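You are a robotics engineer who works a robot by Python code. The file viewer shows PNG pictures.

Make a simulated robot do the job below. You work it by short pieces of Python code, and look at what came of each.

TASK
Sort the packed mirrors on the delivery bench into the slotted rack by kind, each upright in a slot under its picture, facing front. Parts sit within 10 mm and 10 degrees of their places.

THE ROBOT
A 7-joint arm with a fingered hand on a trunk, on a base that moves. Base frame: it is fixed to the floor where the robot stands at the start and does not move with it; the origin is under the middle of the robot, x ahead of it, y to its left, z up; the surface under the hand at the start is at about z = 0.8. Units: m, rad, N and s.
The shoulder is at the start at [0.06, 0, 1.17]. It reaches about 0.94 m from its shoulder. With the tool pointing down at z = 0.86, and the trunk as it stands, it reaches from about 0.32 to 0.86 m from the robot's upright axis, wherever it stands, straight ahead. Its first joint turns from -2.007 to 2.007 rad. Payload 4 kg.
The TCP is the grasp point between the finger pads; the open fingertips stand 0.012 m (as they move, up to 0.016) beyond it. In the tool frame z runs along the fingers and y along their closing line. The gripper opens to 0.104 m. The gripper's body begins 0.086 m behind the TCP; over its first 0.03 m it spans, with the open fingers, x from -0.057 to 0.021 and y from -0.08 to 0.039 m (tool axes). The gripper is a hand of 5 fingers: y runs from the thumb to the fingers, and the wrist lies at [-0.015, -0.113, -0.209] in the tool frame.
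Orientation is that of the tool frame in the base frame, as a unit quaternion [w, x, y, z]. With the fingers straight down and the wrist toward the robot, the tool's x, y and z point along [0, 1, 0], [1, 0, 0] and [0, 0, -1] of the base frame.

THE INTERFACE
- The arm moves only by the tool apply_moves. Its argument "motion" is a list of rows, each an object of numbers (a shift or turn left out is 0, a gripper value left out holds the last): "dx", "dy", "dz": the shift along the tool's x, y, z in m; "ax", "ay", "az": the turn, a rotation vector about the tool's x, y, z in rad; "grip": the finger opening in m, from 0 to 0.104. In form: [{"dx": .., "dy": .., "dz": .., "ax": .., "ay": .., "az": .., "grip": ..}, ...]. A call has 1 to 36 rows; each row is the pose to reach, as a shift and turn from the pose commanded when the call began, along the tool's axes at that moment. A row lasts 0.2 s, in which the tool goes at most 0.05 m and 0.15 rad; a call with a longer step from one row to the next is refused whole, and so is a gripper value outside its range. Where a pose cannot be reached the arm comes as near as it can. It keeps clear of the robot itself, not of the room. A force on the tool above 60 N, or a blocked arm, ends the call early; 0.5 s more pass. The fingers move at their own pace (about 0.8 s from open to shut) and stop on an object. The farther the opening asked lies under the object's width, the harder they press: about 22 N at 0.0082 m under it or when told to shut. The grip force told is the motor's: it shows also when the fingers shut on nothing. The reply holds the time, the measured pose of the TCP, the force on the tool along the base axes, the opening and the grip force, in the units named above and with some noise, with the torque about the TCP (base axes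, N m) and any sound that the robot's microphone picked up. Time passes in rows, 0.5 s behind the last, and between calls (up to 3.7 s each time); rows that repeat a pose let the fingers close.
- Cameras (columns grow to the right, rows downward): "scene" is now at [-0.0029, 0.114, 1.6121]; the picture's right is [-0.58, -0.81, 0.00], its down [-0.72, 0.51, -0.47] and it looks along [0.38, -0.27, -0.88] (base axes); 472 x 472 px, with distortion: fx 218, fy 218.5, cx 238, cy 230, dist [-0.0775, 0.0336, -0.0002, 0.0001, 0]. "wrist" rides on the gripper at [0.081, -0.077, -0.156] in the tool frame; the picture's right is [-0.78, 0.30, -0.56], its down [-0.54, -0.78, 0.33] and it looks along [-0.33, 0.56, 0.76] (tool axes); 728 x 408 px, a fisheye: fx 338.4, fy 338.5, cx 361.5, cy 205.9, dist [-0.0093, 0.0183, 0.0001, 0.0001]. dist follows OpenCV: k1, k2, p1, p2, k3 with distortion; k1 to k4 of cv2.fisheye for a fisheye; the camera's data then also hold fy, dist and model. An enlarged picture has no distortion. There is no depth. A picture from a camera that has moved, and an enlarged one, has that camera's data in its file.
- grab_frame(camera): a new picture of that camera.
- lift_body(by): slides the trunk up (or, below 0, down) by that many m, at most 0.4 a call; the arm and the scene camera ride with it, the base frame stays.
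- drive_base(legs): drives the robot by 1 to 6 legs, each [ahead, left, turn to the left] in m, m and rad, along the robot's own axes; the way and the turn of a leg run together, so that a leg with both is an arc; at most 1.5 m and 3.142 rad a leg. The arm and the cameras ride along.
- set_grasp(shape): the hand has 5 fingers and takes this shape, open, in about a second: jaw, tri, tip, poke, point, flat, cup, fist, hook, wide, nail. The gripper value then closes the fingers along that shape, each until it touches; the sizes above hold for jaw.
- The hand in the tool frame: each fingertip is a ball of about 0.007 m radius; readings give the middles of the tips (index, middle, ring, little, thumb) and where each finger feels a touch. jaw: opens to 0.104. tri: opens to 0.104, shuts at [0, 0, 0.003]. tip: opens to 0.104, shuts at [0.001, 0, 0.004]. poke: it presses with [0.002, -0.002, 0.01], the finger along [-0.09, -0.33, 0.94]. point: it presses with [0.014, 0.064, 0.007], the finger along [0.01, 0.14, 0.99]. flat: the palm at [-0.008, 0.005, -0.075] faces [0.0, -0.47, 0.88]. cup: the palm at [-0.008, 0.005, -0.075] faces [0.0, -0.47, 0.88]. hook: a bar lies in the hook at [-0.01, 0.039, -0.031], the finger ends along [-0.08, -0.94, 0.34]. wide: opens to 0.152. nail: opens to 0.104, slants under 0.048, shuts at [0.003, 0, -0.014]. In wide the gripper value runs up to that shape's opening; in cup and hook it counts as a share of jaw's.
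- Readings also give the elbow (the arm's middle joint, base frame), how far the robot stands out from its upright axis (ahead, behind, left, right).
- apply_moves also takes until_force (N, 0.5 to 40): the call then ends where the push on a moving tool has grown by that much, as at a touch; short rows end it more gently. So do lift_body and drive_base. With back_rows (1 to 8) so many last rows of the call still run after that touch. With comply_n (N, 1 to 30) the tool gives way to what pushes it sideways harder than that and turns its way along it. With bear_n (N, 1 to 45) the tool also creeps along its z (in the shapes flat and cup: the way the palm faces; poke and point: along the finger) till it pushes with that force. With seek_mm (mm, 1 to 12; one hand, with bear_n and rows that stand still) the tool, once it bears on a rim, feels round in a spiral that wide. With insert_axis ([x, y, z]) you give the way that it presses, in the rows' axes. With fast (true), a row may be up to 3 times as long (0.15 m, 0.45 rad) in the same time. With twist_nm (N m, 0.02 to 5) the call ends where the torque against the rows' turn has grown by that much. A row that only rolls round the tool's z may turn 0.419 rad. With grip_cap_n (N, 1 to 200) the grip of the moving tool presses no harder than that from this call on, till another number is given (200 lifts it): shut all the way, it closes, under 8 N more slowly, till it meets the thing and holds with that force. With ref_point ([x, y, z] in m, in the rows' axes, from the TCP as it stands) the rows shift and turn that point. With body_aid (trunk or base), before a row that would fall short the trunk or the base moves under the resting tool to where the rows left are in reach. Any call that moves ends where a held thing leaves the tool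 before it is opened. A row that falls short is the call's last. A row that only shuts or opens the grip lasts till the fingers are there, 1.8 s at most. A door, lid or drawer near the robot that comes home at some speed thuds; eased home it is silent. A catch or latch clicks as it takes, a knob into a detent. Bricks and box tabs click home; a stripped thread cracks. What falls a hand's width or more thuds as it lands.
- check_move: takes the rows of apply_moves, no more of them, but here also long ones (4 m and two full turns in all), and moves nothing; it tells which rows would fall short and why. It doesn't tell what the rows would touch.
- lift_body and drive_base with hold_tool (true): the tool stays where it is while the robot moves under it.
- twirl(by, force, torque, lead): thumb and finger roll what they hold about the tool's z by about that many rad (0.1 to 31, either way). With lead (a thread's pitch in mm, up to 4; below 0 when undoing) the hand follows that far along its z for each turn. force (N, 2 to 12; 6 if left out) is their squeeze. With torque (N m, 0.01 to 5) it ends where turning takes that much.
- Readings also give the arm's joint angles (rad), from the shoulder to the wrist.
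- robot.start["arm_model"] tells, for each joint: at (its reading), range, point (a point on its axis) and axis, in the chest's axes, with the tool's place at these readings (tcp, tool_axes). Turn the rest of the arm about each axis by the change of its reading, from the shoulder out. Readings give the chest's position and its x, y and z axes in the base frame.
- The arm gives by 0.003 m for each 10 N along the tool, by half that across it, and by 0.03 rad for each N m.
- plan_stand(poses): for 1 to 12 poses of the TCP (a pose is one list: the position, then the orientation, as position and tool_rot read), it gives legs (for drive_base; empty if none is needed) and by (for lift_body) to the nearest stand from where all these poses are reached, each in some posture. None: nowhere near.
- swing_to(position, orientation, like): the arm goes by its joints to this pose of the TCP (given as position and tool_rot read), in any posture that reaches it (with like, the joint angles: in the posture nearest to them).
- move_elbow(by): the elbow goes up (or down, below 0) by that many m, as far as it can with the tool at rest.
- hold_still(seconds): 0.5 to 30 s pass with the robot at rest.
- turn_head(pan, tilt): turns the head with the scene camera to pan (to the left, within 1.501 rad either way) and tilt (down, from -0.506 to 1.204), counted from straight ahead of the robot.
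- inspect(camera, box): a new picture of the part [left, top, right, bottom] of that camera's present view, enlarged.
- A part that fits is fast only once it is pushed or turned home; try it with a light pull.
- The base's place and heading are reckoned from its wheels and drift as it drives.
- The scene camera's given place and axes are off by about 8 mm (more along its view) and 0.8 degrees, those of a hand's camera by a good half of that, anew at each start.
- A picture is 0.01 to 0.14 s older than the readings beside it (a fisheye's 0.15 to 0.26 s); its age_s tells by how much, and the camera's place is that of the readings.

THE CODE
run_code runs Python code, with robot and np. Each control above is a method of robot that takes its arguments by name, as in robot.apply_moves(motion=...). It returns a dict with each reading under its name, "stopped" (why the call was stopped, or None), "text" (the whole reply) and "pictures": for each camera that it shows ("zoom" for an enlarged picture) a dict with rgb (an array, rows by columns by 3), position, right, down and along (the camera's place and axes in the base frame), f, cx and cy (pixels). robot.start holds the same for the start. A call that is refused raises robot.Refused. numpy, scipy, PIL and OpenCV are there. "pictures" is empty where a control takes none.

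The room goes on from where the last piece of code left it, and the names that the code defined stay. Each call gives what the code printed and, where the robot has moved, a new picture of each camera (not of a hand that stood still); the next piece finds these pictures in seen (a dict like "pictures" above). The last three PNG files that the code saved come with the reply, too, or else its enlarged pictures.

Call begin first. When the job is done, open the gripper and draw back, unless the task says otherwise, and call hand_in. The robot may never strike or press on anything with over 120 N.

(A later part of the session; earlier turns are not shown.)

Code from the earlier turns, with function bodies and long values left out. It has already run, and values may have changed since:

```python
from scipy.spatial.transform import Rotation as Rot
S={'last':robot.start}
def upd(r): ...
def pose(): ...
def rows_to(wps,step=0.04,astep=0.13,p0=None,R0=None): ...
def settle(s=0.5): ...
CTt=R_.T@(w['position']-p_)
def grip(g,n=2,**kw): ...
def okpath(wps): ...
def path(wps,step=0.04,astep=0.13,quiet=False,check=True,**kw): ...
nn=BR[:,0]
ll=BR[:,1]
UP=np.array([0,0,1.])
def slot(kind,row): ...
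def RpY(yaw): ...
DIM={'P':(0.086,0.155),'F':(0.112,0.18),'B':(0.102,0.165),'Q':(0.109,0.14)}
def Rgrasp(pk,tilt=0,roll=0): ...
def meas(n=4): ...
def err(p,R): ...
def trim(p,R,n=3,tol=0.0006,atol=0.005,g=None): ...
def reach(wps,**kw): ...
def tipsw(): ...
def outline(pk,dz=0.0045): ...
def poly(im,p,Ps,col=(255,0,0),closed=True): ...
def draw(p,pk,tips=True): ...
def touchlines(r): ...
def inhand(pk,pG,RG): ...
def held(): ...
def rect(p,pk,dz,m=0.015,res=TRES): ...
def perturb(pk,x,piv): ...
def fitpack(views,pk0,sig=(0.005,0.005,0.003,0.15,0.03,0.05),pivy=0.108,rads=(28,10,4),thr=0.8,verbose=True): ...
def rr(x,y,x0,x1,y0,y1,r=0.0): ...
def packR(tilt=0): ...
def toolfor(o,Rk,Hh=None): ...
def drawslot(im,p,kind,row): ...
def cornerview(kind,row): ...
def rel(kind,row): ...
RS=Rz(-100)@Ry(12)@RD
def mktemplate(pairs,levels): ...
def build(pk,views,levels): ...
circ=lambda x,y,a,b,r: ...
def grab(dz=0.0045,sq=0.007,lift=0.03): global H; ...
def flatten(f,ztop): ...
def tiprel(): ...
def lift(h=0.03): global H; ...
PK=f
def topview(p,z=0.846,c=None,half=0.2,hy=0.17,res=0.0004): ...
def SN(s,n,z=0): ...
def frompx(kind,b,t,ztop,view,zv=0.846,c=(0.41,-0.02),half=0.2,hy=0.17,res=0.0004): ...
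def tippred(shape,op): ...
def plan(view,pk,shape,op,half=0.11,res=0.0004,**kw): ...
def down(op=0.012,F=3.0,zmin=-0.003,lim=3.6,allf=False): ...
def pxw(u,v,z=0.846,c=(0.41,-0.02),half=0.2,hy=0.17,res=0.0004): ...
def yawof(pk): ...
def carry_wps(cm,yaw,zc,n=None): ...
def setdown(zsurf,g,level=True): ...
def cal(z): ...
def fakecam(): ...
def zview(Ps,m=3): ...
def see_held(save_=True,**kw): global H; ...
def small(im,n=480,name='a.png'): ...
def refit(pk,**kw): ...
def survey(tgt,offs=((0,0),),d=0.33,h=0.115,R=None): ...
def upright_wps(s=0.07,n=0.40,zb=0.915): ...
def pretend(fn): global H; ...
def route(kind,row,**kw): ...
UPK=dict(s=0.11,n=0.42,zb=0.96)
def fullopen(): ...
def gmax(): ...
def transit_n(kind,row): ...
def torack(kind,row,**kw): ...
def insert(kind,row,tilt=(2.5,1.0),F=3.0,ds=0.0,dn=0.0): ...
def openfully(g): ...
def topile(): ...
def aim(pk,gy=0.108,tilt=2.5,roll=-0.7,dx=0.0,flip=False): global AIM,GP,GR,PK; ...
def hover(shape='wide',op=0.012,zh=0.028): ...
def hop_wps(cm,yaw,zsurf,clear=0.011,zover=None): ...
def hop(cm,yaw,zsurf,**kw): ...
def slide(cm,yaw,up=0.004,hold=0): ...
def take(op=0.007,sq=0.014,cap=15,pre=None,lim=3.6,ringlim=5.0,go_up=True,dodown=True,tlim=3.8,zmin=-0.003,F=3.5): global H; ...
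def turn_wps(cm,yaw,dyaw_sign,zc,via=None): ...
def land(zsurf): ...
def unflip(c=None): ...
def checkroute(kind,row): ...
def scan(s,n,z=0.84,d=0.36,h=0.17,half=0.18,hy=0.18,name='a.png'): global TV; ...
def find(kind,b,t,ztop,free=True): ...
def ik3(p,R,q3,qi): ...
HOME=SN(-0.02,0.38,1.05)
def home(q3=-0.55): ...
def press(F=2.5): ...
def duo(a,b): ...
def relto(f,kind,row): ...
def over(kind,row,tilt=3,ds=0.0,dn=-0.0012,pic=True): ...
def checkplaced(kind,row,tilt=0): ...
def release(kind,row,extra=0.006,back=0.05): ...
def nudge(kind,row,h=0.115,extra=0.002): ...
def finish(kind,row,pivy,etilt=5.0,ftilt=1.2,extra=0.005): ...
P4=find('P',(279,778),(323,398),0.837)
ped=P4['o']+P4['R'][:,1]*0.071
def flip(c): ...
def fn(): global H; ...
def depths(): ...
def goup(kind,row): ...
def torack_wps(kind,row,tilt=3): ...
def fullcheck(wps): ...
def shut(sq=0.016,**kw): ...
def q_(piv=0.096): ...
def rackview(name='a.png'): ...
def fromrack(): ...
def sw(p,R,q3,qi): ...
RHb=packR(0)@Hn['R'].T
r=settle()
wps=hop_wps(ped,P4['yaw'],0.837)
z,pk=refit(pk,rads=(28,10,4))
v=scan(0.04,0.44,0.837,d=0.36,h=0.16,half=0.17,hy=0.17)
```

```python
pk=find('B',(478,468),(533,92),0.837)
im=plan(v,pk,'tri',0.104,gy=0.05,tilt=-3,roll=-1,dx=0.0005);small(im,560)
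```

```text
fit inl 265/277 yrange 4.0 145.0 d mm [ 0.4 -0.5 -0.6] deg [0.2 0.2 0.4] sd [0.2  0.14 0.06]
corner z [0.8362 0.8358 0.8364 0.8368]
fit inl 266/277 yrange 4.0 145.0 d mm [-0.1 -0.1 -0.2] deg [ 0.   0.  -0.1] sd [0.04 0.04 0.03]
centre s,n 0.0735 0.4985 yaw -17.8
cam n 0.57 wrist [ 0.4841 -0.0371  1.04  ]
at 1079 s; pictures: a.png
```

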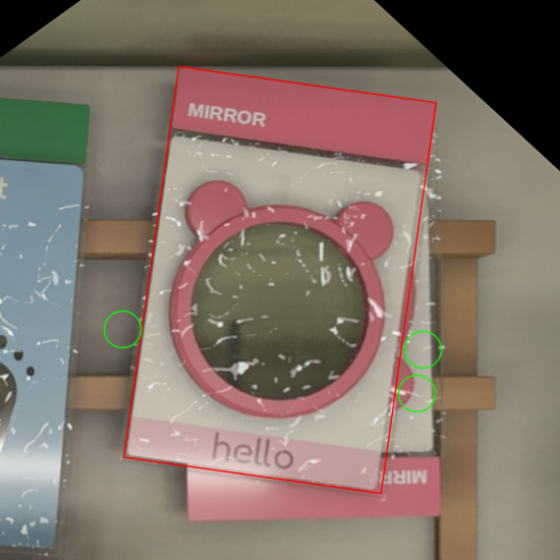

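```python
aim(pk,gy=0.048,tilt=-1,roll=-1,dx=0.0005);z=hover('tri',op=0.012)
down(op=0.006,F=4.5);shut(sq=0.014,grip_cap_n=10)
r=S['last'];assert r['grip_force']>6
pG,RG=pose();H=inhand(PK,pG,RG)
pk=slide(SN(0.070,0.457),-14,up=0.003)
z,pk=refit(pk,rads=(28,10,4));small(draw(z,pk));c=pk['o']+pk['R'][:,1]*0.0775;print(-c@ll,c@nn,pk['yaw'])
```

```text
open [ 0.0577  0.0589 -0.06  ]
[-0.26, 1.257, -0.569, 1.239, -0.101, 0.944, 1.946]
fit inl 122/168 yrange 24.0 145.0 d mm [ 0.3 -0.1  0.2] deg [-0. -0. -0.] sd [0.04 0.04 0.06]
trim 1 [ 0.6  0.  -0.2] [-0.14  0.02 -0.01]
down [-0.4 -1.8  3.5] [-0.39, 0.32, 1.45] ['touch: [-, [-0.0065, 0.0622, 0.0116], -, -, -]'] [[61.2, 56.6, 1.7], [61.3, 38.5, 0.7], [-6.3, 24.1, 59.1], [-56.4, 48.7, -0.4]]
shut 0.0967 10.1 [-0.01, 0.27, 1.82] [[57.6, 57.6, 2.6], [56.5, 39.5, 2.7], [-7.8, 25.4, 68.6], [-55.4, 48.6, 0.9]]
slide None 9.8 [0.6, 0.0, -0.3] ['touch: [[0.0089, 0.0524, 0.0027], [-0.0087, 0.0522, 0.0042], -, -, [-0.0004, -0.0506, 0.0012]]']
open 0 0.0978 0.2 []
fit inl 124/190 yrange 16.0 145.0 d mm [-1.1  0.6  0.2] deg [-0.1 -0.   1.8] sd [0.04 0.04 0.05]
0.0711503900787006 0.45566743735067217 -12.384703873348519
at 1103 s; pictures: scene, wrist, a.png
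```

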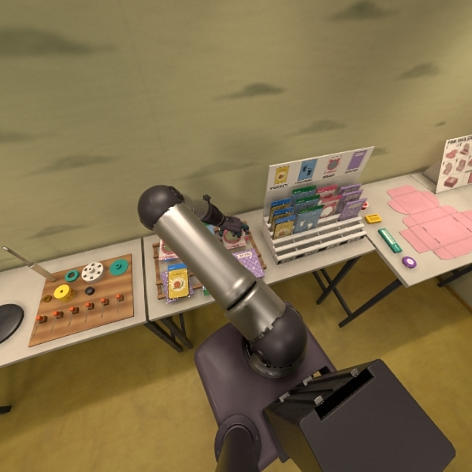

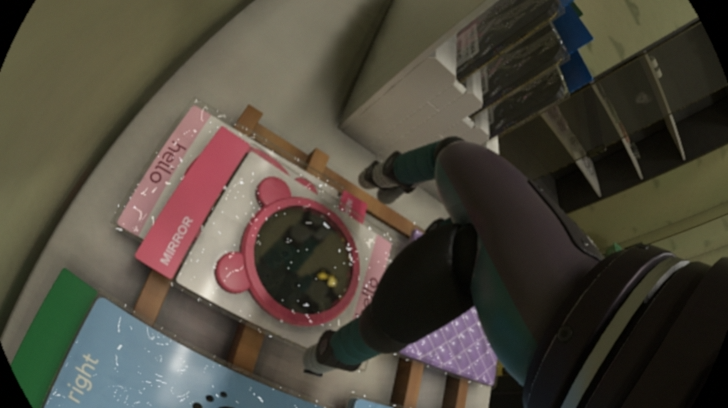

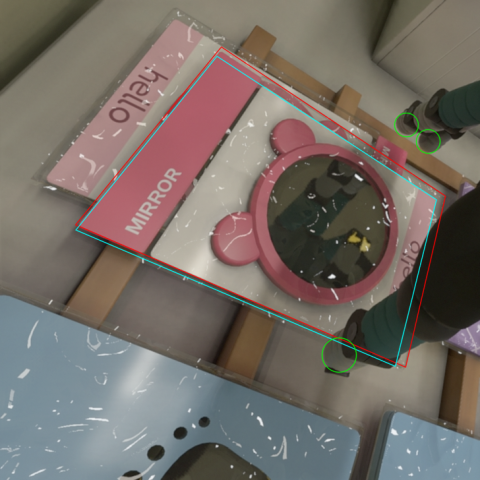

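```python
aim(pk,gy=0.081,tilt=-3,roll=-1,dx=0.0005)
z=hover('tri',op=0.012)
assert checkroute('B',2)
take(op=0.006,sq=0.014,cap=10,F=4.5)
finish('B',2,0.081)
```

```text
open [ 0.0582  0.0593 -0.0593]
[-0.279, 1.237, -0.578, 1.309, -0.117, 0.873, 1.869]
fit inl 61/98 yrange 16.0 145.0 d mm [-0.1  1.   0. ] deg [-0.  -0.   0.1] sd [0.04 0.04 0.07]
every row is in reach
trim 1 [-0.3  1.1 -0.8] [-0.19  0.25 -0.09]
down [-0.7  1.1  4.9] [0.43, 0.61, 1.22] ['touch: [-, [-0.005, 0.0615, 0.0119], -, -, -]'] [[58.5, 89.2, 2.9], [59.5, 71.1, 2.4], [-9.0, 57.5, 60.9], [-59.7, 80.6, 1.5]]
shut 0.0981 10.3 [0.15, -0.64, 2.59] [[55.3, 87.9, 2.6], [54.9, 70.3, 4.0], [-7.4, 59.0, 72.4], [-59.3, 81.3, 2.5]]
open 0 0.101 0.0 ['touch: [-, [-0.0055, 0.0607, 0.012], -, -, [-0.0001, -0.0537, 0.0007]]']
Traceback (most recent call last):
  File "code142", line 4, in <module>
    take(op=0.006,sq=0.014,cap=10,F=4.5)
    ~~~~^^^^^^^^^^^^^^^^^^^^^^^^^^^^^^^^
  File "code85", line 8, in take
    openfully(DIM[PK['kind']][0]+op);raise RuntimeError('poor grip')
                                     ^^^^^^^^^^^^^^^^^^^^^^^^^^^^^^^
RuntimeError: poor grip
at 1120 s; pictures: scene, wrist, 1405_zoom.png
```

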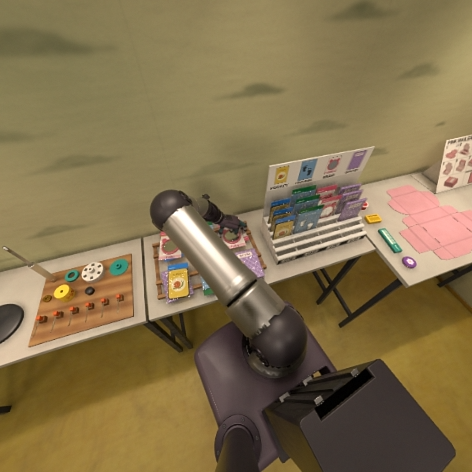

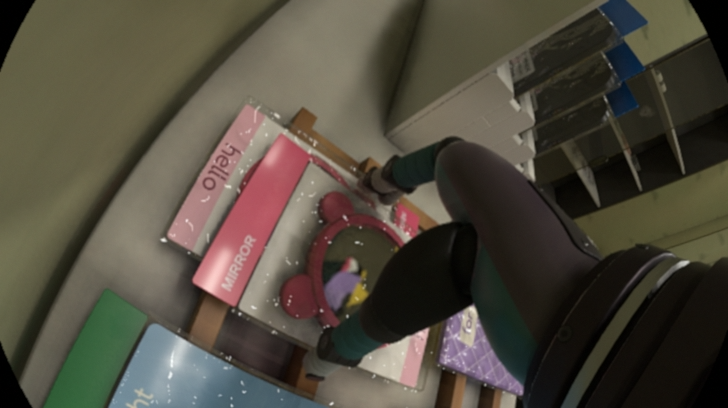

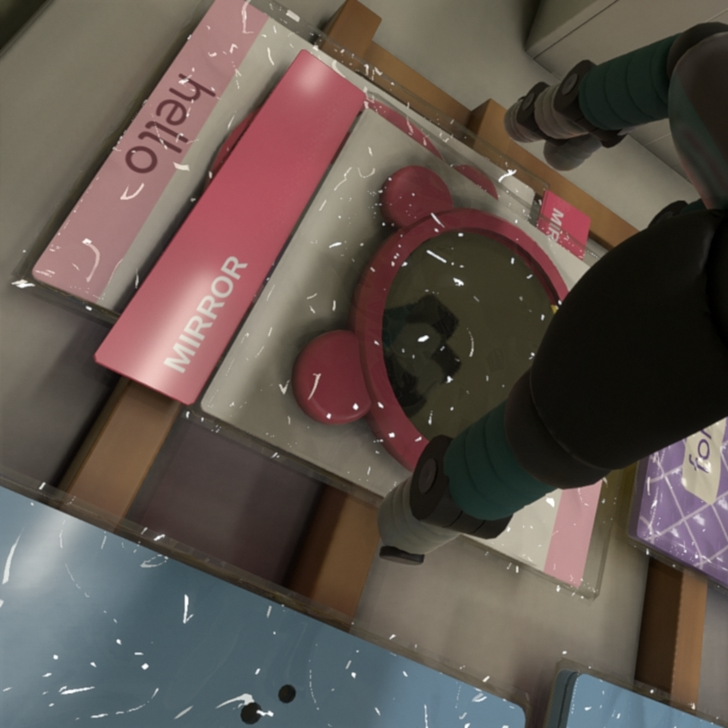

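```python
p0,R0=pose();grip(0.104);path([(p0+UP*0.012,R0),(p0+UP*0.024,R0)],step=0.008,check=False,quiet=True);fullopen();settle()
z,pk=refit(PK,rads=(14,4));aim(pk,gy=0.081,tilt=-3,roll=-1,dx=0.0005)
down(op=0.006,F=4.5);shut(sq=0.014,grip_cap_n=10);print(touchlines(S['last']))
small(draw(z,pk))
```

```text
open [ 0.0581  0.0588 -0.0588]
fit inl 55/96 yrange 16.0 145.0 d mm [-2.6 -0.5 -0. ] deg [ 0.  -0.  -0.3] sd [0.04 0.04 0.08]
trim 1 [-1.8 -0.6  0.5] [-0.09  0.01 -0.08]
down [-0.3  0.7  3.4] [0.14, -0.04, 1.27] ['touch: [-, [-0.0035, 0.0614, 0.0117], -, -, -]'] [[58.1, 89.5, 2.5], [58.5, 72.5, 1.8], [-8.3, 58.8, 59.4], [-60.2, 80.1, -0.4]]
shut 0.0981 10.7 [0.01, -0.03, 2.28] [[56.5, 88.6, 2.7], [55.7, 70.7, 3.6], [-7.6, 58.0, 71.2], [-56.8, 80.6, 1.2]]
['touch: [[0.0093, 0.0499, 0.0025], [-0.0094, 0.0494, 0.0039], -, -, [0.0006, -0.0516, 0.0]]']
at 1134 s; pictures: scene, wrist, a.png
```

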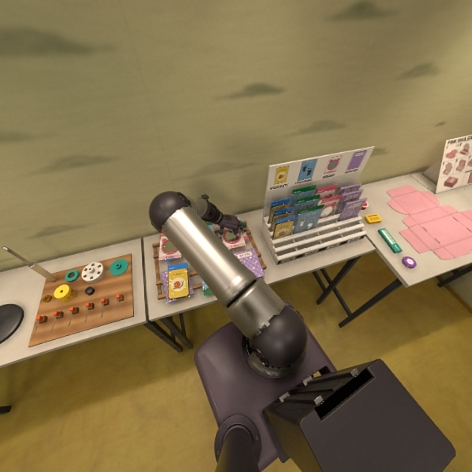

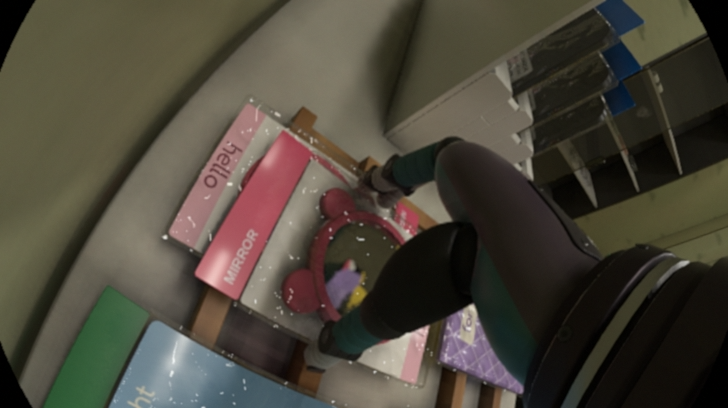

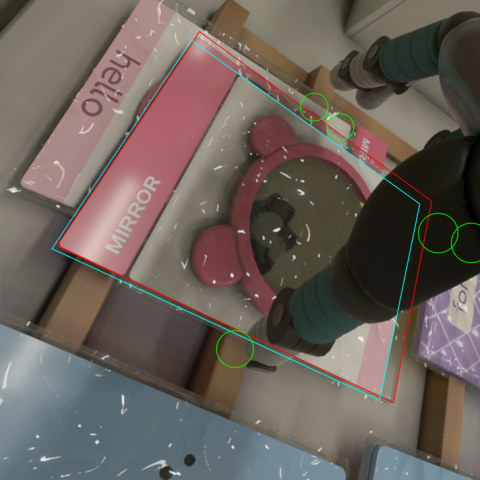

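```python
def liftoff(cap=10):
    global H
    pG,RG=pose();H=inhand(PK,pG,RG)
    r=path([(pG+UP*0.004,RG),(pG+UP*0.011,RG)],step=0.004,check=False,quiet=True)
    print('lift',r['width'],r['grip_force'],touchlines(r),r['fingertips'])
    if r['stopped'] or r['grip_force']<0.6*cap: raise RuntimeError('lost')
liftoff();goup('B',2);print(touchlines(S['last']))
finish('B',2,0.081)
```

```text
lift 0.0971 10.1 ['touch: [[0.0088, 0.0498, 0.0044], [-0.0088, 0.0504, 0.0043], -, -, [-0.0007, -0.0524, -0.0002]]'] [[0.009, 0.0554, 0.0034], [-0.0091, 0.0551, 0.0036], [-0.0246, -0.0045, -0.0656], [-0.0368, -0.0051, -0.0696], [-0.0011, -0.0582, 0.0014]]
t 1138.6 pos [ 0.385  -0.1779  1.0391] q [ 0.07   0.705 -0.074  0.702] F [-0.1, 0.6, -0.5] w 0.0974 gf 9.7 stop None
[-1.042, 1.796, -1.1, 2.164, 0.993, -0.447, 2.567] 9.7
['touch: [[0.008, 0.0496, 0.004], [-0.009, 0.0496, 0.0043], -, -, [-0.0004, -0.0519, 0.0002]]']
t 1143.5 pos [ 0.2093 -0.5456  0.9876] q [ 0.069  0.702 -0.07   0.705] F [-0.2, 0.5, -1.1] w 0.0967 gf 10.3 stop None
[0.485, 1.716, -1.031, 1.695, 0.305, -1.456, 2.635] [0.2236, -0.1604, 1.1406] ['touch: [[0.0089, 0.0506, 0.0039], [-0.0089, 0.0507, 0.0043], -, -, [-0.0016, -0.0507, -0.0006]]']
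fit inl 66/91 yrange 16.0 145.0 d mm [-0.1 -2.7  0. ] deg [-1.5 -0.4 -0.6] sd [0.22 0.17 0.11]
H [-82.4  -1.5   7.4] sag 1.5 tips over mid [ 2.1  3.  71.4  2.5]
trim 0 [-0.  -1.6  0. ] [-0.14  0.08 -0.09]
bottom s,n,z mm [-1.8 -1.4 42. ]  tilt,yaw,roll [ 5.1  0.1 -0.2]
insert True bottom s,n,z mm [-0.9 -0.5 -2. ]  tilt,yaw,roll [ 1.6  0.2 -0.1] [-1.1, 0.48, 0.77] 9.7 ['touch: [[0.0078, 0.0506, 0.0041], [-0.0089, 0.0503, 0.0049], -, -, [-0.0004, -0.0539, 0.0021]]']
open 0 0.0999 0.0 ['touch: [-, [-0.0088, 0.0576, 0.0059], -, -, [-0.0004, -0.0595, 0.0051]]']
fit inl 62/84 yrange 39.0 145.0 d mm [ 1.2  0.8 10. ] deg [ 5.8 -0.2 -0.5] sd [0.26 0.21 0.08]
placed B 2 bottom s,n,z [0.3 0.8 1.4] [ 5.8 -0.2 -0.5]
nudge -0.4 [0.08, 0.15, 0.13] []
fit inl 66/79 yrange 35.0 145.0 d mm [0.3 1.3 1.2] deg [-0.5  0.6 -0.3] sd [0.27 0.22 0.07]
placed B 2 bottom s,n,z [-0.2 -2.1  1.3] [-0.5  0.6 -0.3]
at 1164 s; pictures: scene, wrist, a.png
```

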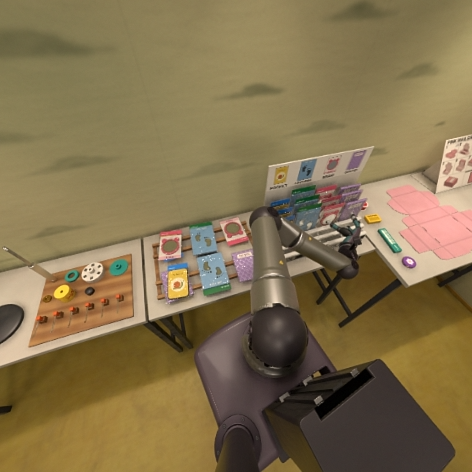

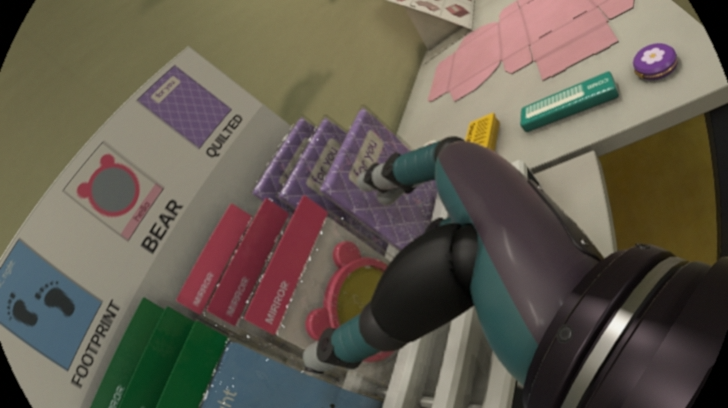

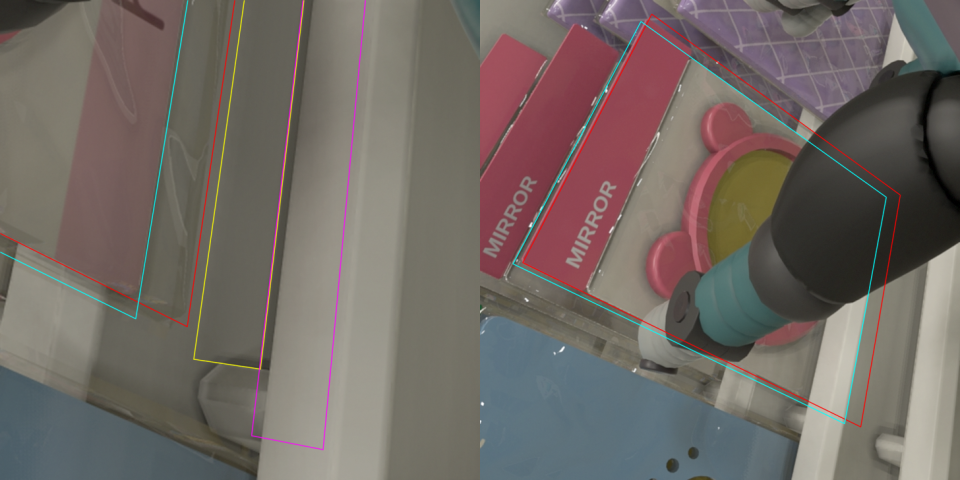

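```python
for k in 'QF':
    try: z,f=checkplaced(k,2)
    except Exception as e: print(k,e)
vs=rackview()
```

```text
fit inl 150/168 yrange 39.0 133.0 d mm [1.9 1.5 0. ] deg [ 0.2  0.  -0.2] sd [0.08 0.08 0.07]
placed Q 2 bottom s,n,z [1.6 0.4 1.5] [ 0.2  0.  -0.2]
fit inl 230/235 yrange 54.0 171.0 d mm [-0.2  0.  -5.5] deg [-3.8 -0.2 -0.2] sd [0.18 0.18 0.06]
placed F 2 bottom s,n,z [-0.5 -1.6  0.3] [-3.8 -0.2 -0.2]
at 1172 s; pictures: scene, wrist, a.png
```

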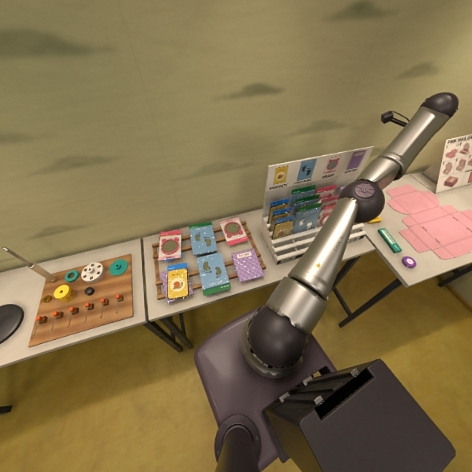

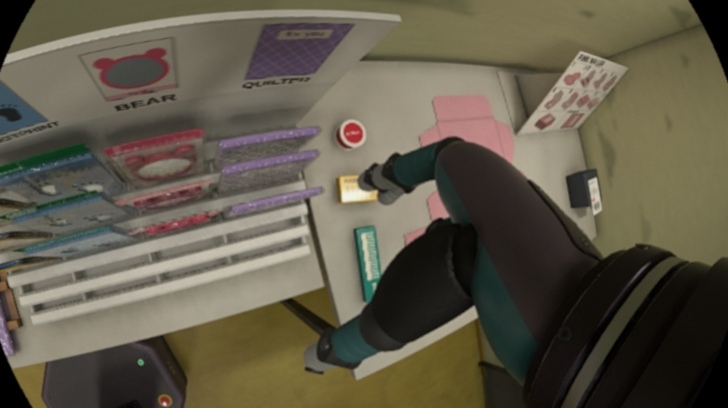

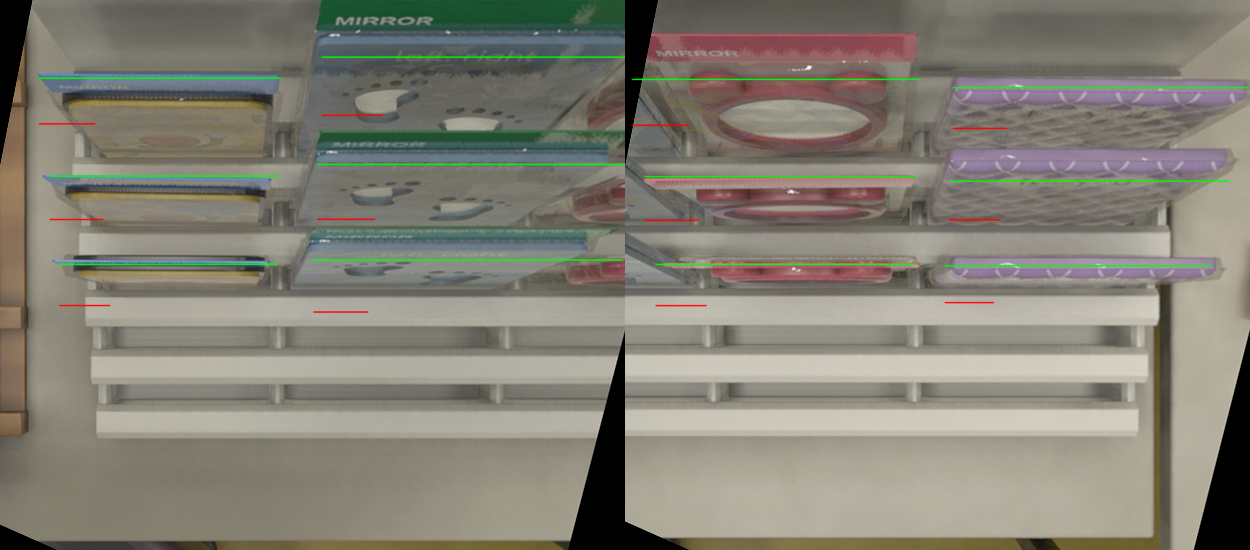

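```python
print(S['last']['joint angles'],pose()[0],S['last']['chest position'])
print(RHb.round(2))
p0,R0=pose();print(-p0@ll,p0@nn)
Rm=Rot.from_matrix([RHb,RS]).mean().as_matrix()
print(okpath([(SN(0.45,0.33,1.18),RHb),(SN(0.12,0.33,1.15),RHb),(SN(0.12,0.38,1.12),RHb)]))
print(okpath([(SN(0.45,0.33,1.18),RHb),(SN(0.12,0.33,1.15),RHb),(SN(0.12,0.38,1.12),RHb),([0.36,-0.14,1.10],Rm),(HOME,RS)]))
```

```text
[1.166, 1.241, -1.656, 0.12, -1.422, -1.593, 2.831] [ 0.1778 -0.6503  1.1859] [-0.1402, -0.002, 1.1928]
[[ 0.   -0.17  0.99]
 [ 0.   -0.99 -0.17]
 [ 1.    0.    0.  ]]
0.610547507432093 0.2858927616580355
(True, 'every row is in reach')
(True, 'every row is in reach')
at 1172 s; pictures: scene, wrist
```

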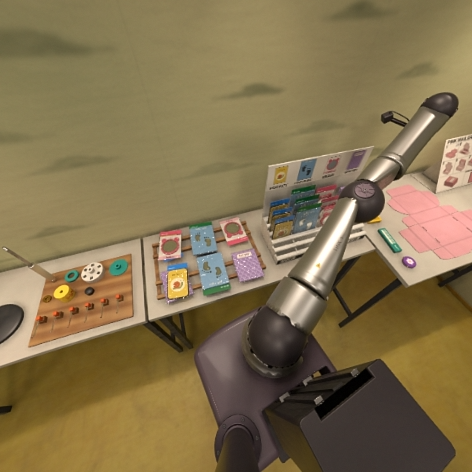

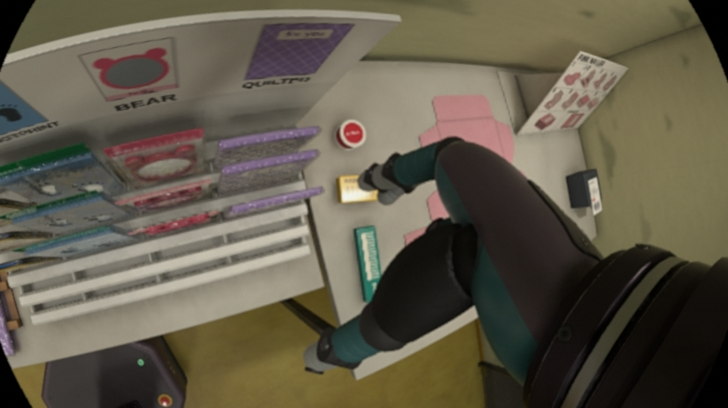

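```python
r=path([(SN(0.45,0.31,1.18),RHb)]);print(r['joint angles'],r['elbow'])
r=path([(SN(0.12,0.33,1.15),RHb),(SN(0.12,0.38,1.12),RHb)]);print(r['joint angles'],r['elbow'])
print(okpath([([0.36,-0.14,1.10],Rm),(HOME,RS)]))
```

```text
t 1175.6 pos [ 0.2263 -0.4957  1.179 ] q [ 0.06   0.705 -0.058  0.704] F [-0.6, -1.4, 0.3] w 0.0967 gf 0.2 stop None
[0.407, 1.021, -1.059, 2.028, -0.227, -1.391, 2.475] [0.1919, -0.1199, 1.3806]
t 1179.3 pos [ 0.3555 -0.1833  1.1217] q [ 0.061  0.705 -0.06   0.704] F [0.1, -0.1, 0.0] w 0.0967 gf 0.1 stop None
[-0.569, 0.929, -0.738, 2.363, 0.803, -1.14, 1.953] [0.1518, 0.1521, 1.4022]
(True, 'every row is in reach')
at 1179 s; pictures: scene, wrist
```

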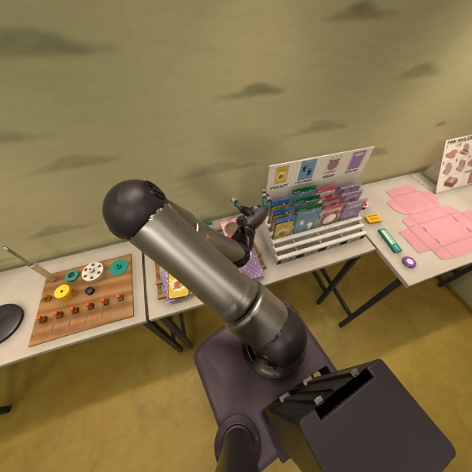

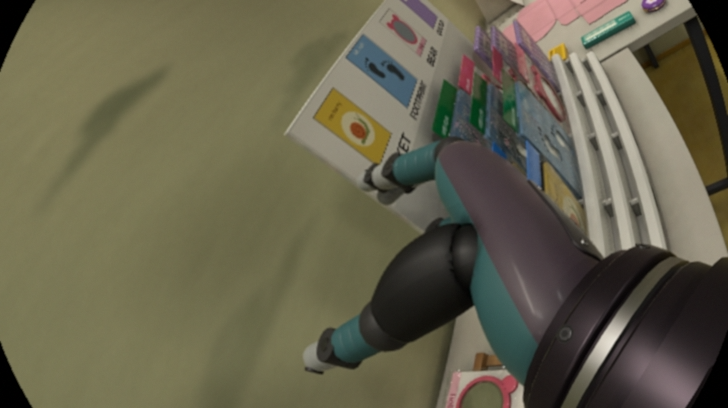

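```python
path([([0.36,-0.14,1.10],Rm),(HOME,RS)]); home()
v=scan(-0.15,0.39,0.832,d=0.42,h=0.2,half=0.2,hy=0.22,name='b.png');vL=v;TVL=dict(TV)
v=scan(0.03,0.39,0.832,d=0.42,h=0.2,half=0.18,hy=0.22,name='a.png');vR=v;TVR=dict(TV)
```

```text
t 1182.6 pos [ 0.3764 -0.0438  1.0498] q [-0.104  0.991 -0.087  0.012] F [0.4, 0.3, -0.2] w 0.0967 gf 0.1 stop None
t 1184.7 pos [ 0.3772 -0.0447  1.0493] q [-0.103  0.991 -0.086  0.006] F [-0.1, 0.0, 0.4] w 0.0967 gf 0.0 stop None
[-0.457, 0.602, -0.55, 1.691, -0.157, 0.998, 1.812]
[-0.803, 0.592, -0.489, 1.607, -0.117, 1.225, 2.157]
[-0.578, 0.421, -0.618, 1.878, -0.223, 0.998, 1.876]
at 1189 s; pictures: scene, wrist, b.png, a.png
```

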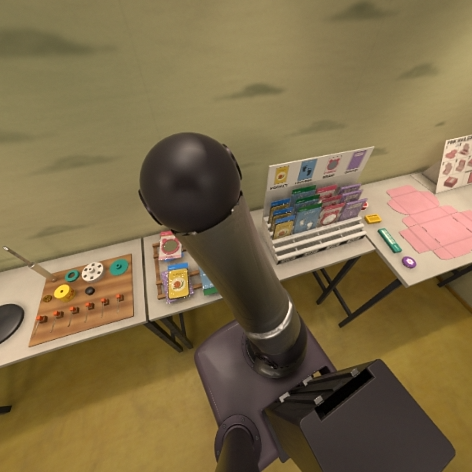

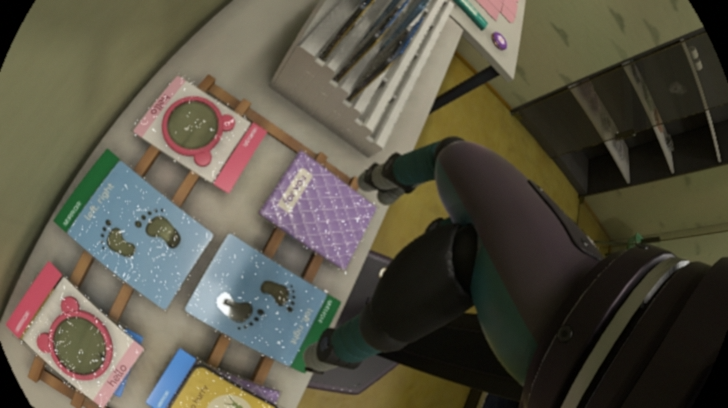

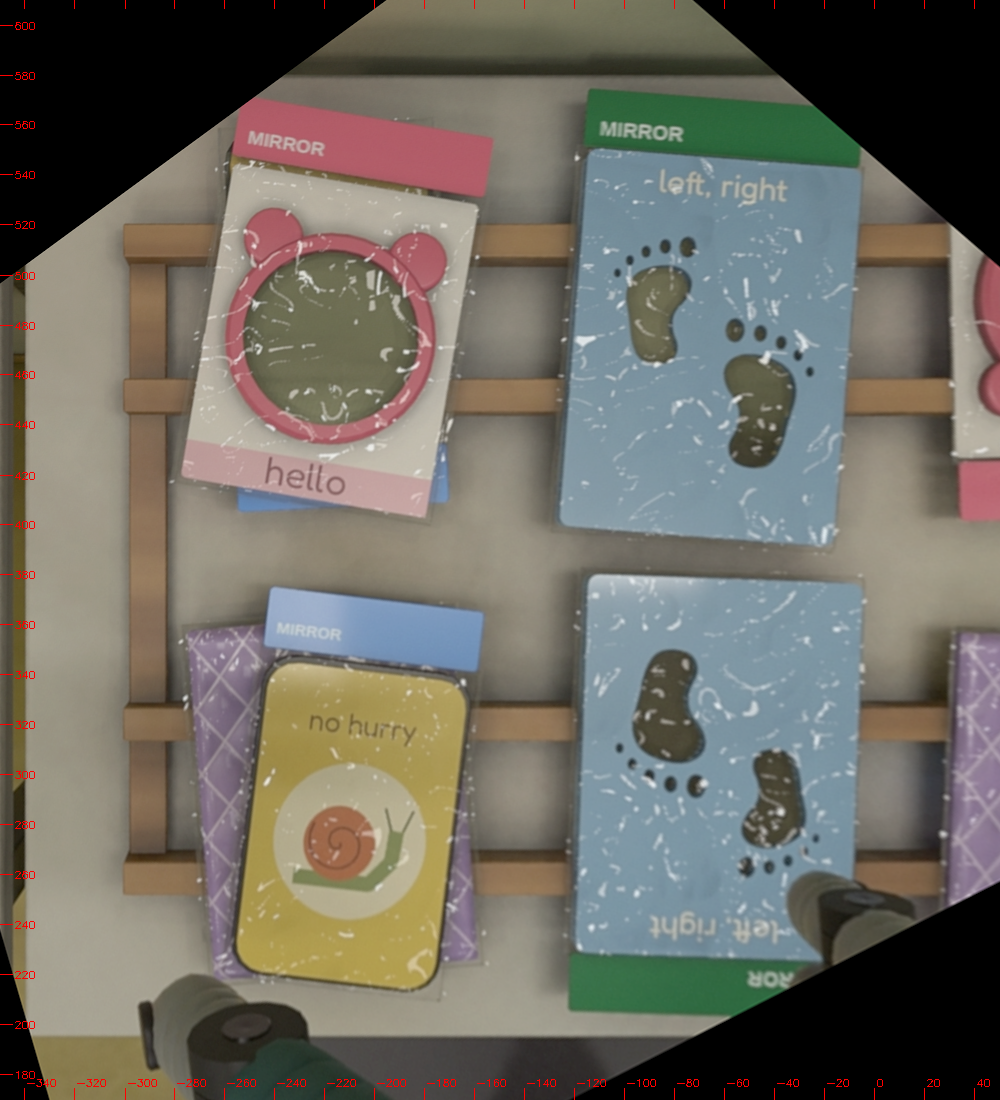

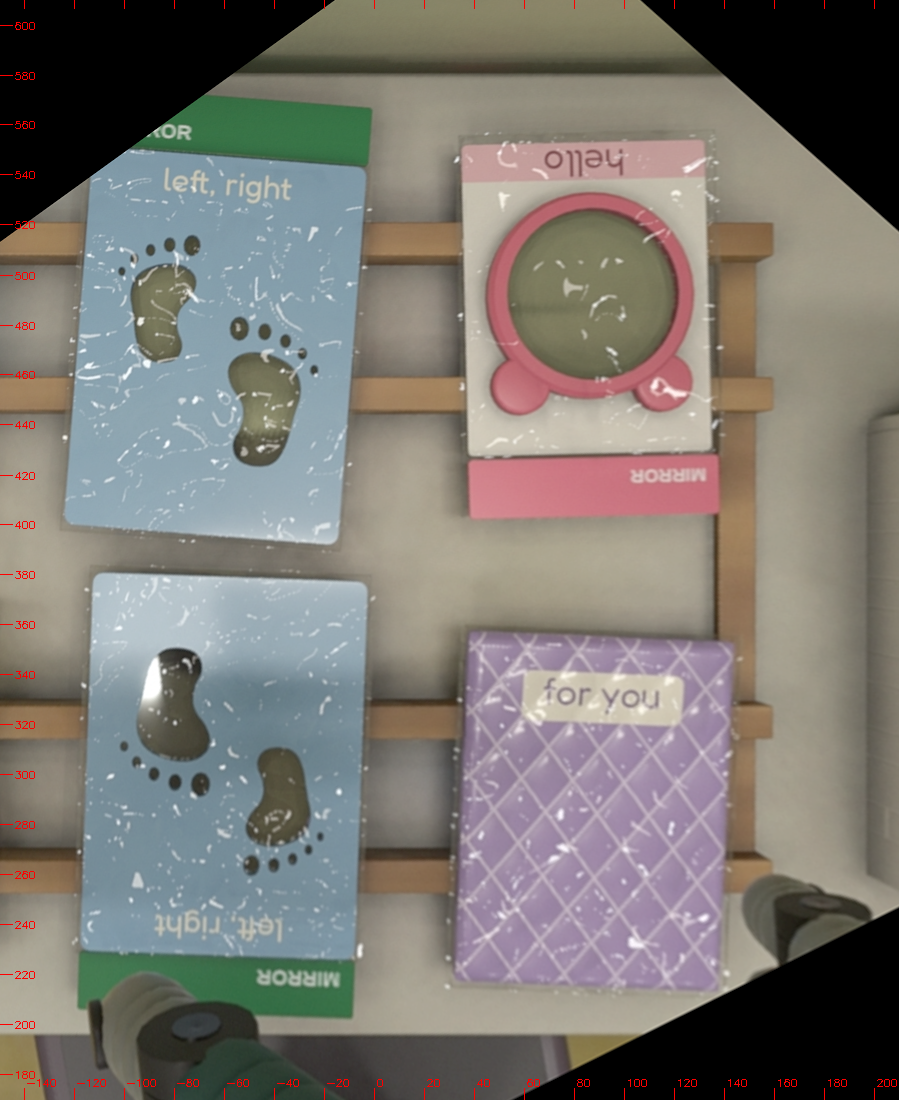

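```python
TV=TVL
F5=find('F',(697,535),(728,97),0.828)
B3=find('B',(303,500),(367,117),0.837)
P4=find('P',(338,988),(378,599),0.837)
F4=find('F',(726,576),(710,1014),0.828)
TV=TVR
B5=find('B',(587,134),(594,516),0.828)
Q5=find('Q',(587,988),(600,634),0.828)
REC={'P':dict(gy=0.088,tilt=-1,roll=-0.7),'B':dict(gy=0.081,tilt=-3,roll=-1),'F':dict(gy=0.096,tilt=3,roll=-0.5),'Q':dict(gy=0.09,tilt=3,roll=-0.5)}
def nominal(kind,c,yaw,ztop):
    R=RpY(yaw);o=np.r_[c[:2],ztop-0.0045]-R[:,1]*DIM[kind][1]/2
    return dict(kind=kind,o=o,R=R,yaw=yaw)
def simroute(kind,row,d,c=None):
    aim(nominal(kind,ped if c is None else c,-12,0.846),**REC[kind])
    def fn():
        p4,R4=toolfor(slot(kind,row),packR(2));return upright_wps(**UPK)+torack_wps(kind,row)+[(p4,R4),(p4-nn*0.05+UP*0.035,R4)]
    w=[(GP,GR)]+pretend(fn);return okpath([(p-d,R) for p,R in w])
for d in [(-0.05,0),(-0.08,0),(-0.11,0)]:
    d=np.r_[d,0]
    for k in 'PFBQ':
        for row in (3,4): print(d,k,row,simroute(k,row,d)[1][:150])
```

```text
fit inl 258/283 yrange 30.0 171.0 d mm [-0.4 -1.9  0.4] deg [ 0.   0.1 -0.4] sd [0.14 0.14 0.06]
corner z [0.8285 0.8282 0.8284 0.8286]
fit inl 260/283 yrange 30.0 171.0 d mm [0.2 0.1 0.1] deg [ 0.  0. -0.] sd [0.04 0.04 0.03]
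centre s,n -0.0626 0.4843 yaw -14.2
fit inl 205/242 yrange 4.0 145.0 d mm [-0.4  0.5 -0. ] deg [0.6 1.  0.1] sd [0.35 0.31 0.03]
corner z [0.8367 0.8349 0.8366 0.8384]
fit inl 202/241 yrange 4.0 145.0 d mm [-0.   0.1  0.1] deg [ 0.   0.  -0.1] sd [0.04 0.04 0.03]
centre s,n -0.2162 0.4867 yaw -19.3
fit inl 437/441 yrange 4.0 145.0 d mm [-0.7  0.1  0.7] deg [ 0.5  0.7 -0.6] sd [0.17 0.24 0.03]
corner z [0.8373 0.8364 0.8376 0.8386]
fit inl 433/441 yrange 4.0 145.0 d mm [ 0.1 -0.1 -0. ] deg [ 0.  0. -0.] sd [0.04 0.04 0.03]
centre s,n -0.2078 0.2931 yaw -16.3
fit inl 211/233 yrange 30.0 167.0 d mm [ 0.1 -0.1 -1.4] deg [ 0.2 -0.1 -0.1] sd [0.16 0.16 0.06]
corner z [0.8261 0.8263 0.827  0.8268]
fit inl 206/233 yrange 30.0 167.0 d mm [ 0.6 -0.4 -0.1] deg [-0.  -0.   0.1] sd [0.04 0.04 0.04]
centre s,n -0.0607 0.2892 yaw 168.1
fit inl 234/265 yrange 4.0 145.0 d mm [-1.   0.2  0.4] deg [0.2 0.1 0.4] sd [0.13 0.17 0.05]
corner z [0.8281 0.828  0.8285 0.8286]
fit inl 234/265 yrange 4.0 145.0 d mm [-0.1 -0.   0. ] deg [0.  0.  0.1] sd [0.04 0.04 0.03]
centre s,n 0.0894 0.4808 yaw 171.7
fit inl 136/142 yrange 4.0 136.0 d mm [ 2.1 -0.2 -0.1] deg [ 0.5  0.2 -0.5] sd [0.18 0.18 0.07]
corner z [0.8271 0.8268 0.828  0.8284]
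fit inl 133/141 yrange 4.0 136.0 d mm [-0.   0.  -0.1] deg [ 0.   0.  -0.1] sd [0.04 0.04 0.04]
centre s,n 0.0914 0.2832 yaw -12.5
[-0.05  0.    0.  ] P 3 every row is in reach
[-0.05  0.    0.  ] P 4 would fall short: row 26, 27 (row 26: the arm would meet the robot's body; short by 0.015 m and 0.0 rad; another posture of the arm reaches the last p
[-0.05  0.    0.  ] F 3 every row is in reach
[-0.05  0.    0.  ] F 4 every row is in reach
[-0.05  0.    0.  ] B 3 every row is in reach
[-0.05  0.    0.  ] B 4 would fall short: row 13, 14, 15 (row 13: the arm would meet the robot's body; short by 0.045 m and 0.0 rad; another posture of the arm reaches the la
[-0.05  0.    0.  ] Q 3 every row is in reach
[-0.05  0.    0.  ] Q 4 every row is in reach
[-0.08  0.    0.  ] P 3 every row is in reach
[-0.08  0.    0.  ] P 4 every row is in reach
[-0.08  0.    0.  ] F 3 every row is in reach
[-0.08  0.    0.  ] F 4 every row is in reach
[-0.08  0.    0.  ] B 3 every row is in reach
[-0.08  0.    0.  ] B 4 every row is in reach
[-0.08  0.    0.  ] Q 3 every row is in reach
[-0.08  0.    0.  ] Q 4 every row is in reach
[-0.11  0.    0.  ] P 3 every row is in reach
[-0.11  0.    0.  ] P 4 every row is in reach
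[-0.11  0.    0.  ] F 3 every row is in reach
[-0.11  0.    0.  ] F 4 every row is in reach
[-0.11  0.    0.  ] B 3 every row is in reach
[-0.11  0.    0.  ] B 4 every row is in reach
[-0.11  0.    0.  ] Q 3 would fall short: row 9, 10, 11, 12, 13, 14, 15 (row 9: the arm would meet the robot's body; short by 0.012 m and 0.052 rad; another posture of the ar
[-0.11  0.    0.  ] Q 4 would fall short: row 9, 10, 11, 12, 13, 14, 15, 18 (row 9: the arm would meet the robot's body; short by 0.012 m and 0.052 rad; another posture of th
at 1189 s; pictures: scene, wrist
```

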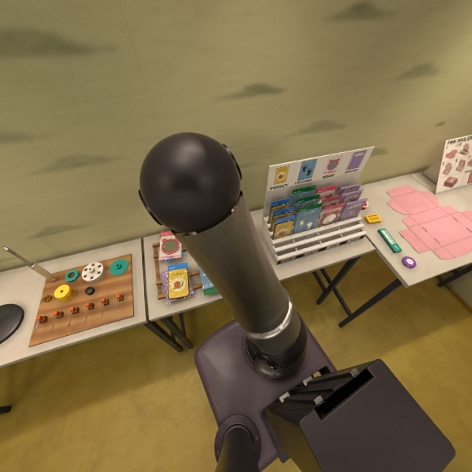

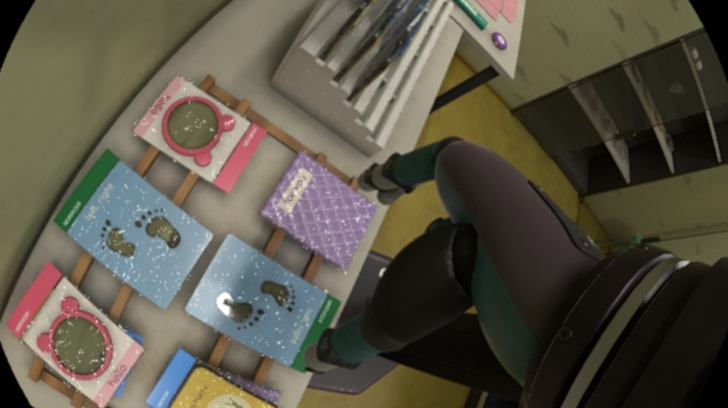

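```python
P5n=nominal('P',SN(-0.222,0.483),172,0.828)
for d in [(0,0),(-0.05,0),(-0.08,0)]:
    d=np.r_[d,0]
    for nm,pk_,kw in [('B3',B3,dict(gy=0.06,tilt=-1,roll=-1)),('F5',F5,dict(gy=0.08,tilt=0.5,roll=-0.5)),('B5',B5,dict(gy=0.09,tilt=-1,roll=-1,flip=True)),('P5',P5n,dict(gy=0.09,tilt=-1,roll=-1,flip=True))]:
        aim(pk_,**kw);print(d,nm,round(float((GP+GR@CTt)@nn),3),okpath([(GP+UP*0.08-d,GR),(GP-UP*0.003-d,GR)])[1][:170])
```

```text
[0 0 0] B3 0.565 every row is in reach
[0 0 0] F5 0.559 every row is in reach
[0 0 0] B5 0.55 every row is in reach
[0 0 0] P5 0.551 every row is in reach
[-0.05  0.    0.  ] B3 0.565 would fall short: row 7, 8, 9 (row 7: joint 4 at its end (1 is at the shoulder); short by 0.005 m and 0.0 rad; no clear posture reaches the last pose from here; it does w
[-0.05  0.    0.  ] F5 0.559 every row is in reach
[-0.05  0.    0.  ] B5 0.55 every row is in reach
[-0.05  0.    0.  ] P5 0.551 would fall short: row 9 (row 9: joint 4 at its end (1 is at the shoulder); short by 0.011 m and 0.0 rad; the last pose is in reach with the trunk moved by -0.05 m; with b
[-0.08  0.    0.  ] B3 0.565 would fall short: row 8, 9, 10 (row 8: joint 4 at its end (1 is at the shoulder); short by 0.033 m and 0.035 rad; no clear posture reaches the last pose from here; it doe
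[-0.08  0.    0.  ] F5 0.559 every row is in reach
[-0.08  0.    0.  ] B5 0.55 every row is in reach
[-0.08  0.    0.  ] P5 0.551 would fall short: row 8, 9, 10 (row 8: joint 4 at its end (1 is at the shoulder); short by 0.018 m and 0.017 rad; no clear posture reaches the last pose from here; it doe
at 1189 s; pictures: scene, wrist
```

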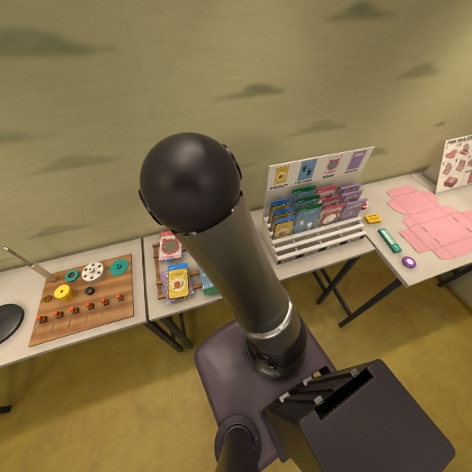

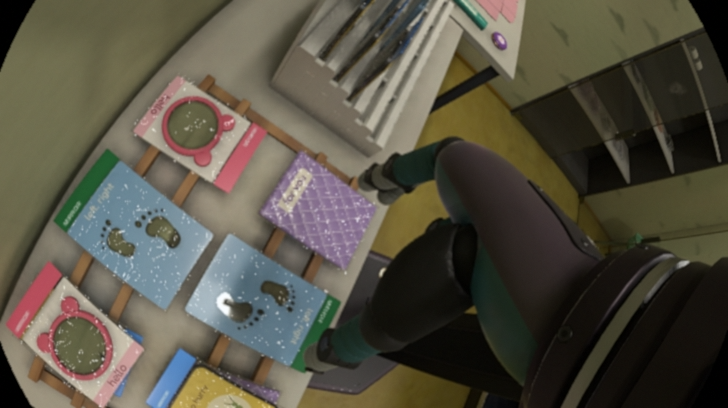

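```python
ped=P4['o']+P4['R'][:,1]*0.0775
aim(F5,gy=0.087,tilt=0.5,roll=-0.5);z=hover();small(draw(z,PK))
down(op=0.007,F=3.5,zmin=-0.003,lim=4.2)
```

```text
[-0.419, 1.306, -0.497, 1.101, -0.12, 1.08, 2.096]
fit inl 153/171 yrange 46.0 171.0 d mm [ 0.5 -0.6  0.4] deg [-0. -0. -0.] sd [0.04 0.04 0.04]
trim 1 [-0.1 -0.3 -0.4] [-0.07  0.26 -0.02]
down [-0.5 -2.5  0.1] [-0.34, 0.51, 1.52] ['touch: [-, [-0.0146, 0.0697, 0.0072], -, -, -]'] [[69.3, 92.6, 1.8], [69.6, 76.8, 2.1], [69.7, 60.0, 4.9], [-65.4, 87.9, 2.2]]
at 1199 s; pictures: scene, wrist, a.png
```

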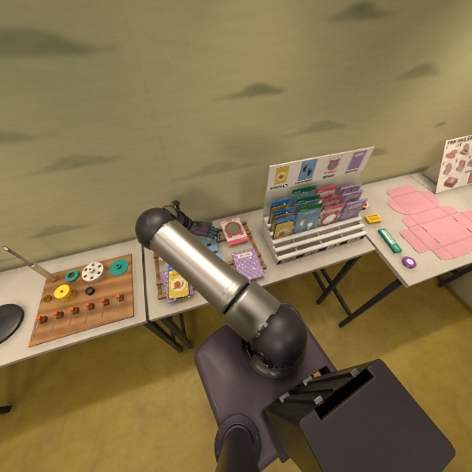

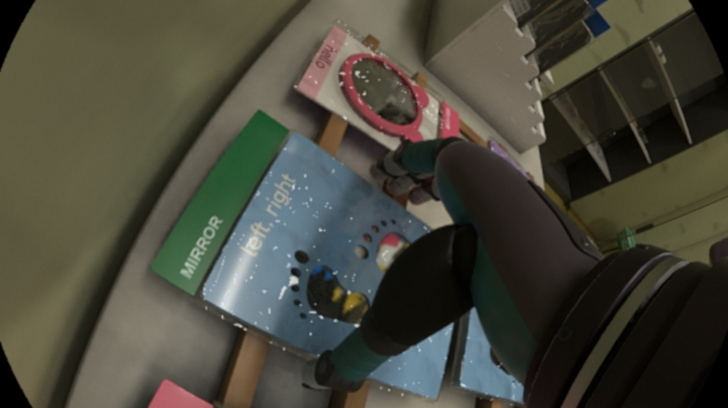

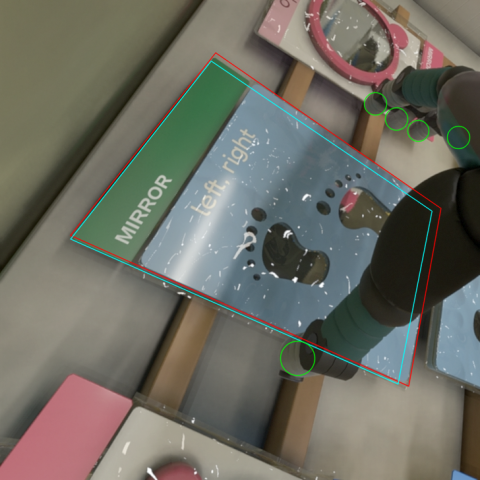

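```python
take(op=0.007,sq=0.016,cap=9,go_up=False,dodown=False,tlim=4.2,ringlim=5.8)
wps=hop_wps(ped,P4['yaw'],0.837);print(okpath(wps))
pk=hop(ped-P4['R'][:,1]*0.004,P4['yaw'],0.837)
z,F5=refit(pk,rads=(28,10,4));small(draw(z,F5));c=F5['o']+F5['R'][:,1]*0.0905;print((c-ped)@P4['R'],F5['yaw'])
```

```text
shut 0.1137 8.4 [-0.32, 0.25, 2.72] [[64.5, 94.9, 0.9], [66.1, 77.5, 0.2], [64.5, 61.4, 2.2], [-59.4, 88.9, -0.0]]
lift 0.1127 8.4 ['touch: [[0.0056, 0.0568, -0.001], [-0.0109, 0.0575, 0.0013], [-0.0268, 0.0571, -0.0025], -, [-0.0005, -0.0556, -0.002]]']
(True, 'every row is in reach')
hop None 8.7 ['touch: [[0.0056, 0.0558, 0.0008], [-0.0106, 0.0557, 0.0004], [-0.0273, 0.0558, 0.0006], -, [-0.0001, -0.0565, -0.0026]]']
set [ 1.  -0.6  1.7] [-0.7, -0.1, -0.4]
open 0 0.124 0.0 []
fit inl 241/252 yrange 46.0 171.0 d mm [ 1.2  1.  -0.1] deg [ 0.   0.  -0.1] sd [0.04 0.04 0.03]
[ 0.0014 -0.0019  0.009 ] -16.489015363669612
at 1210 s; pictures: scene, wrist, a.png
```

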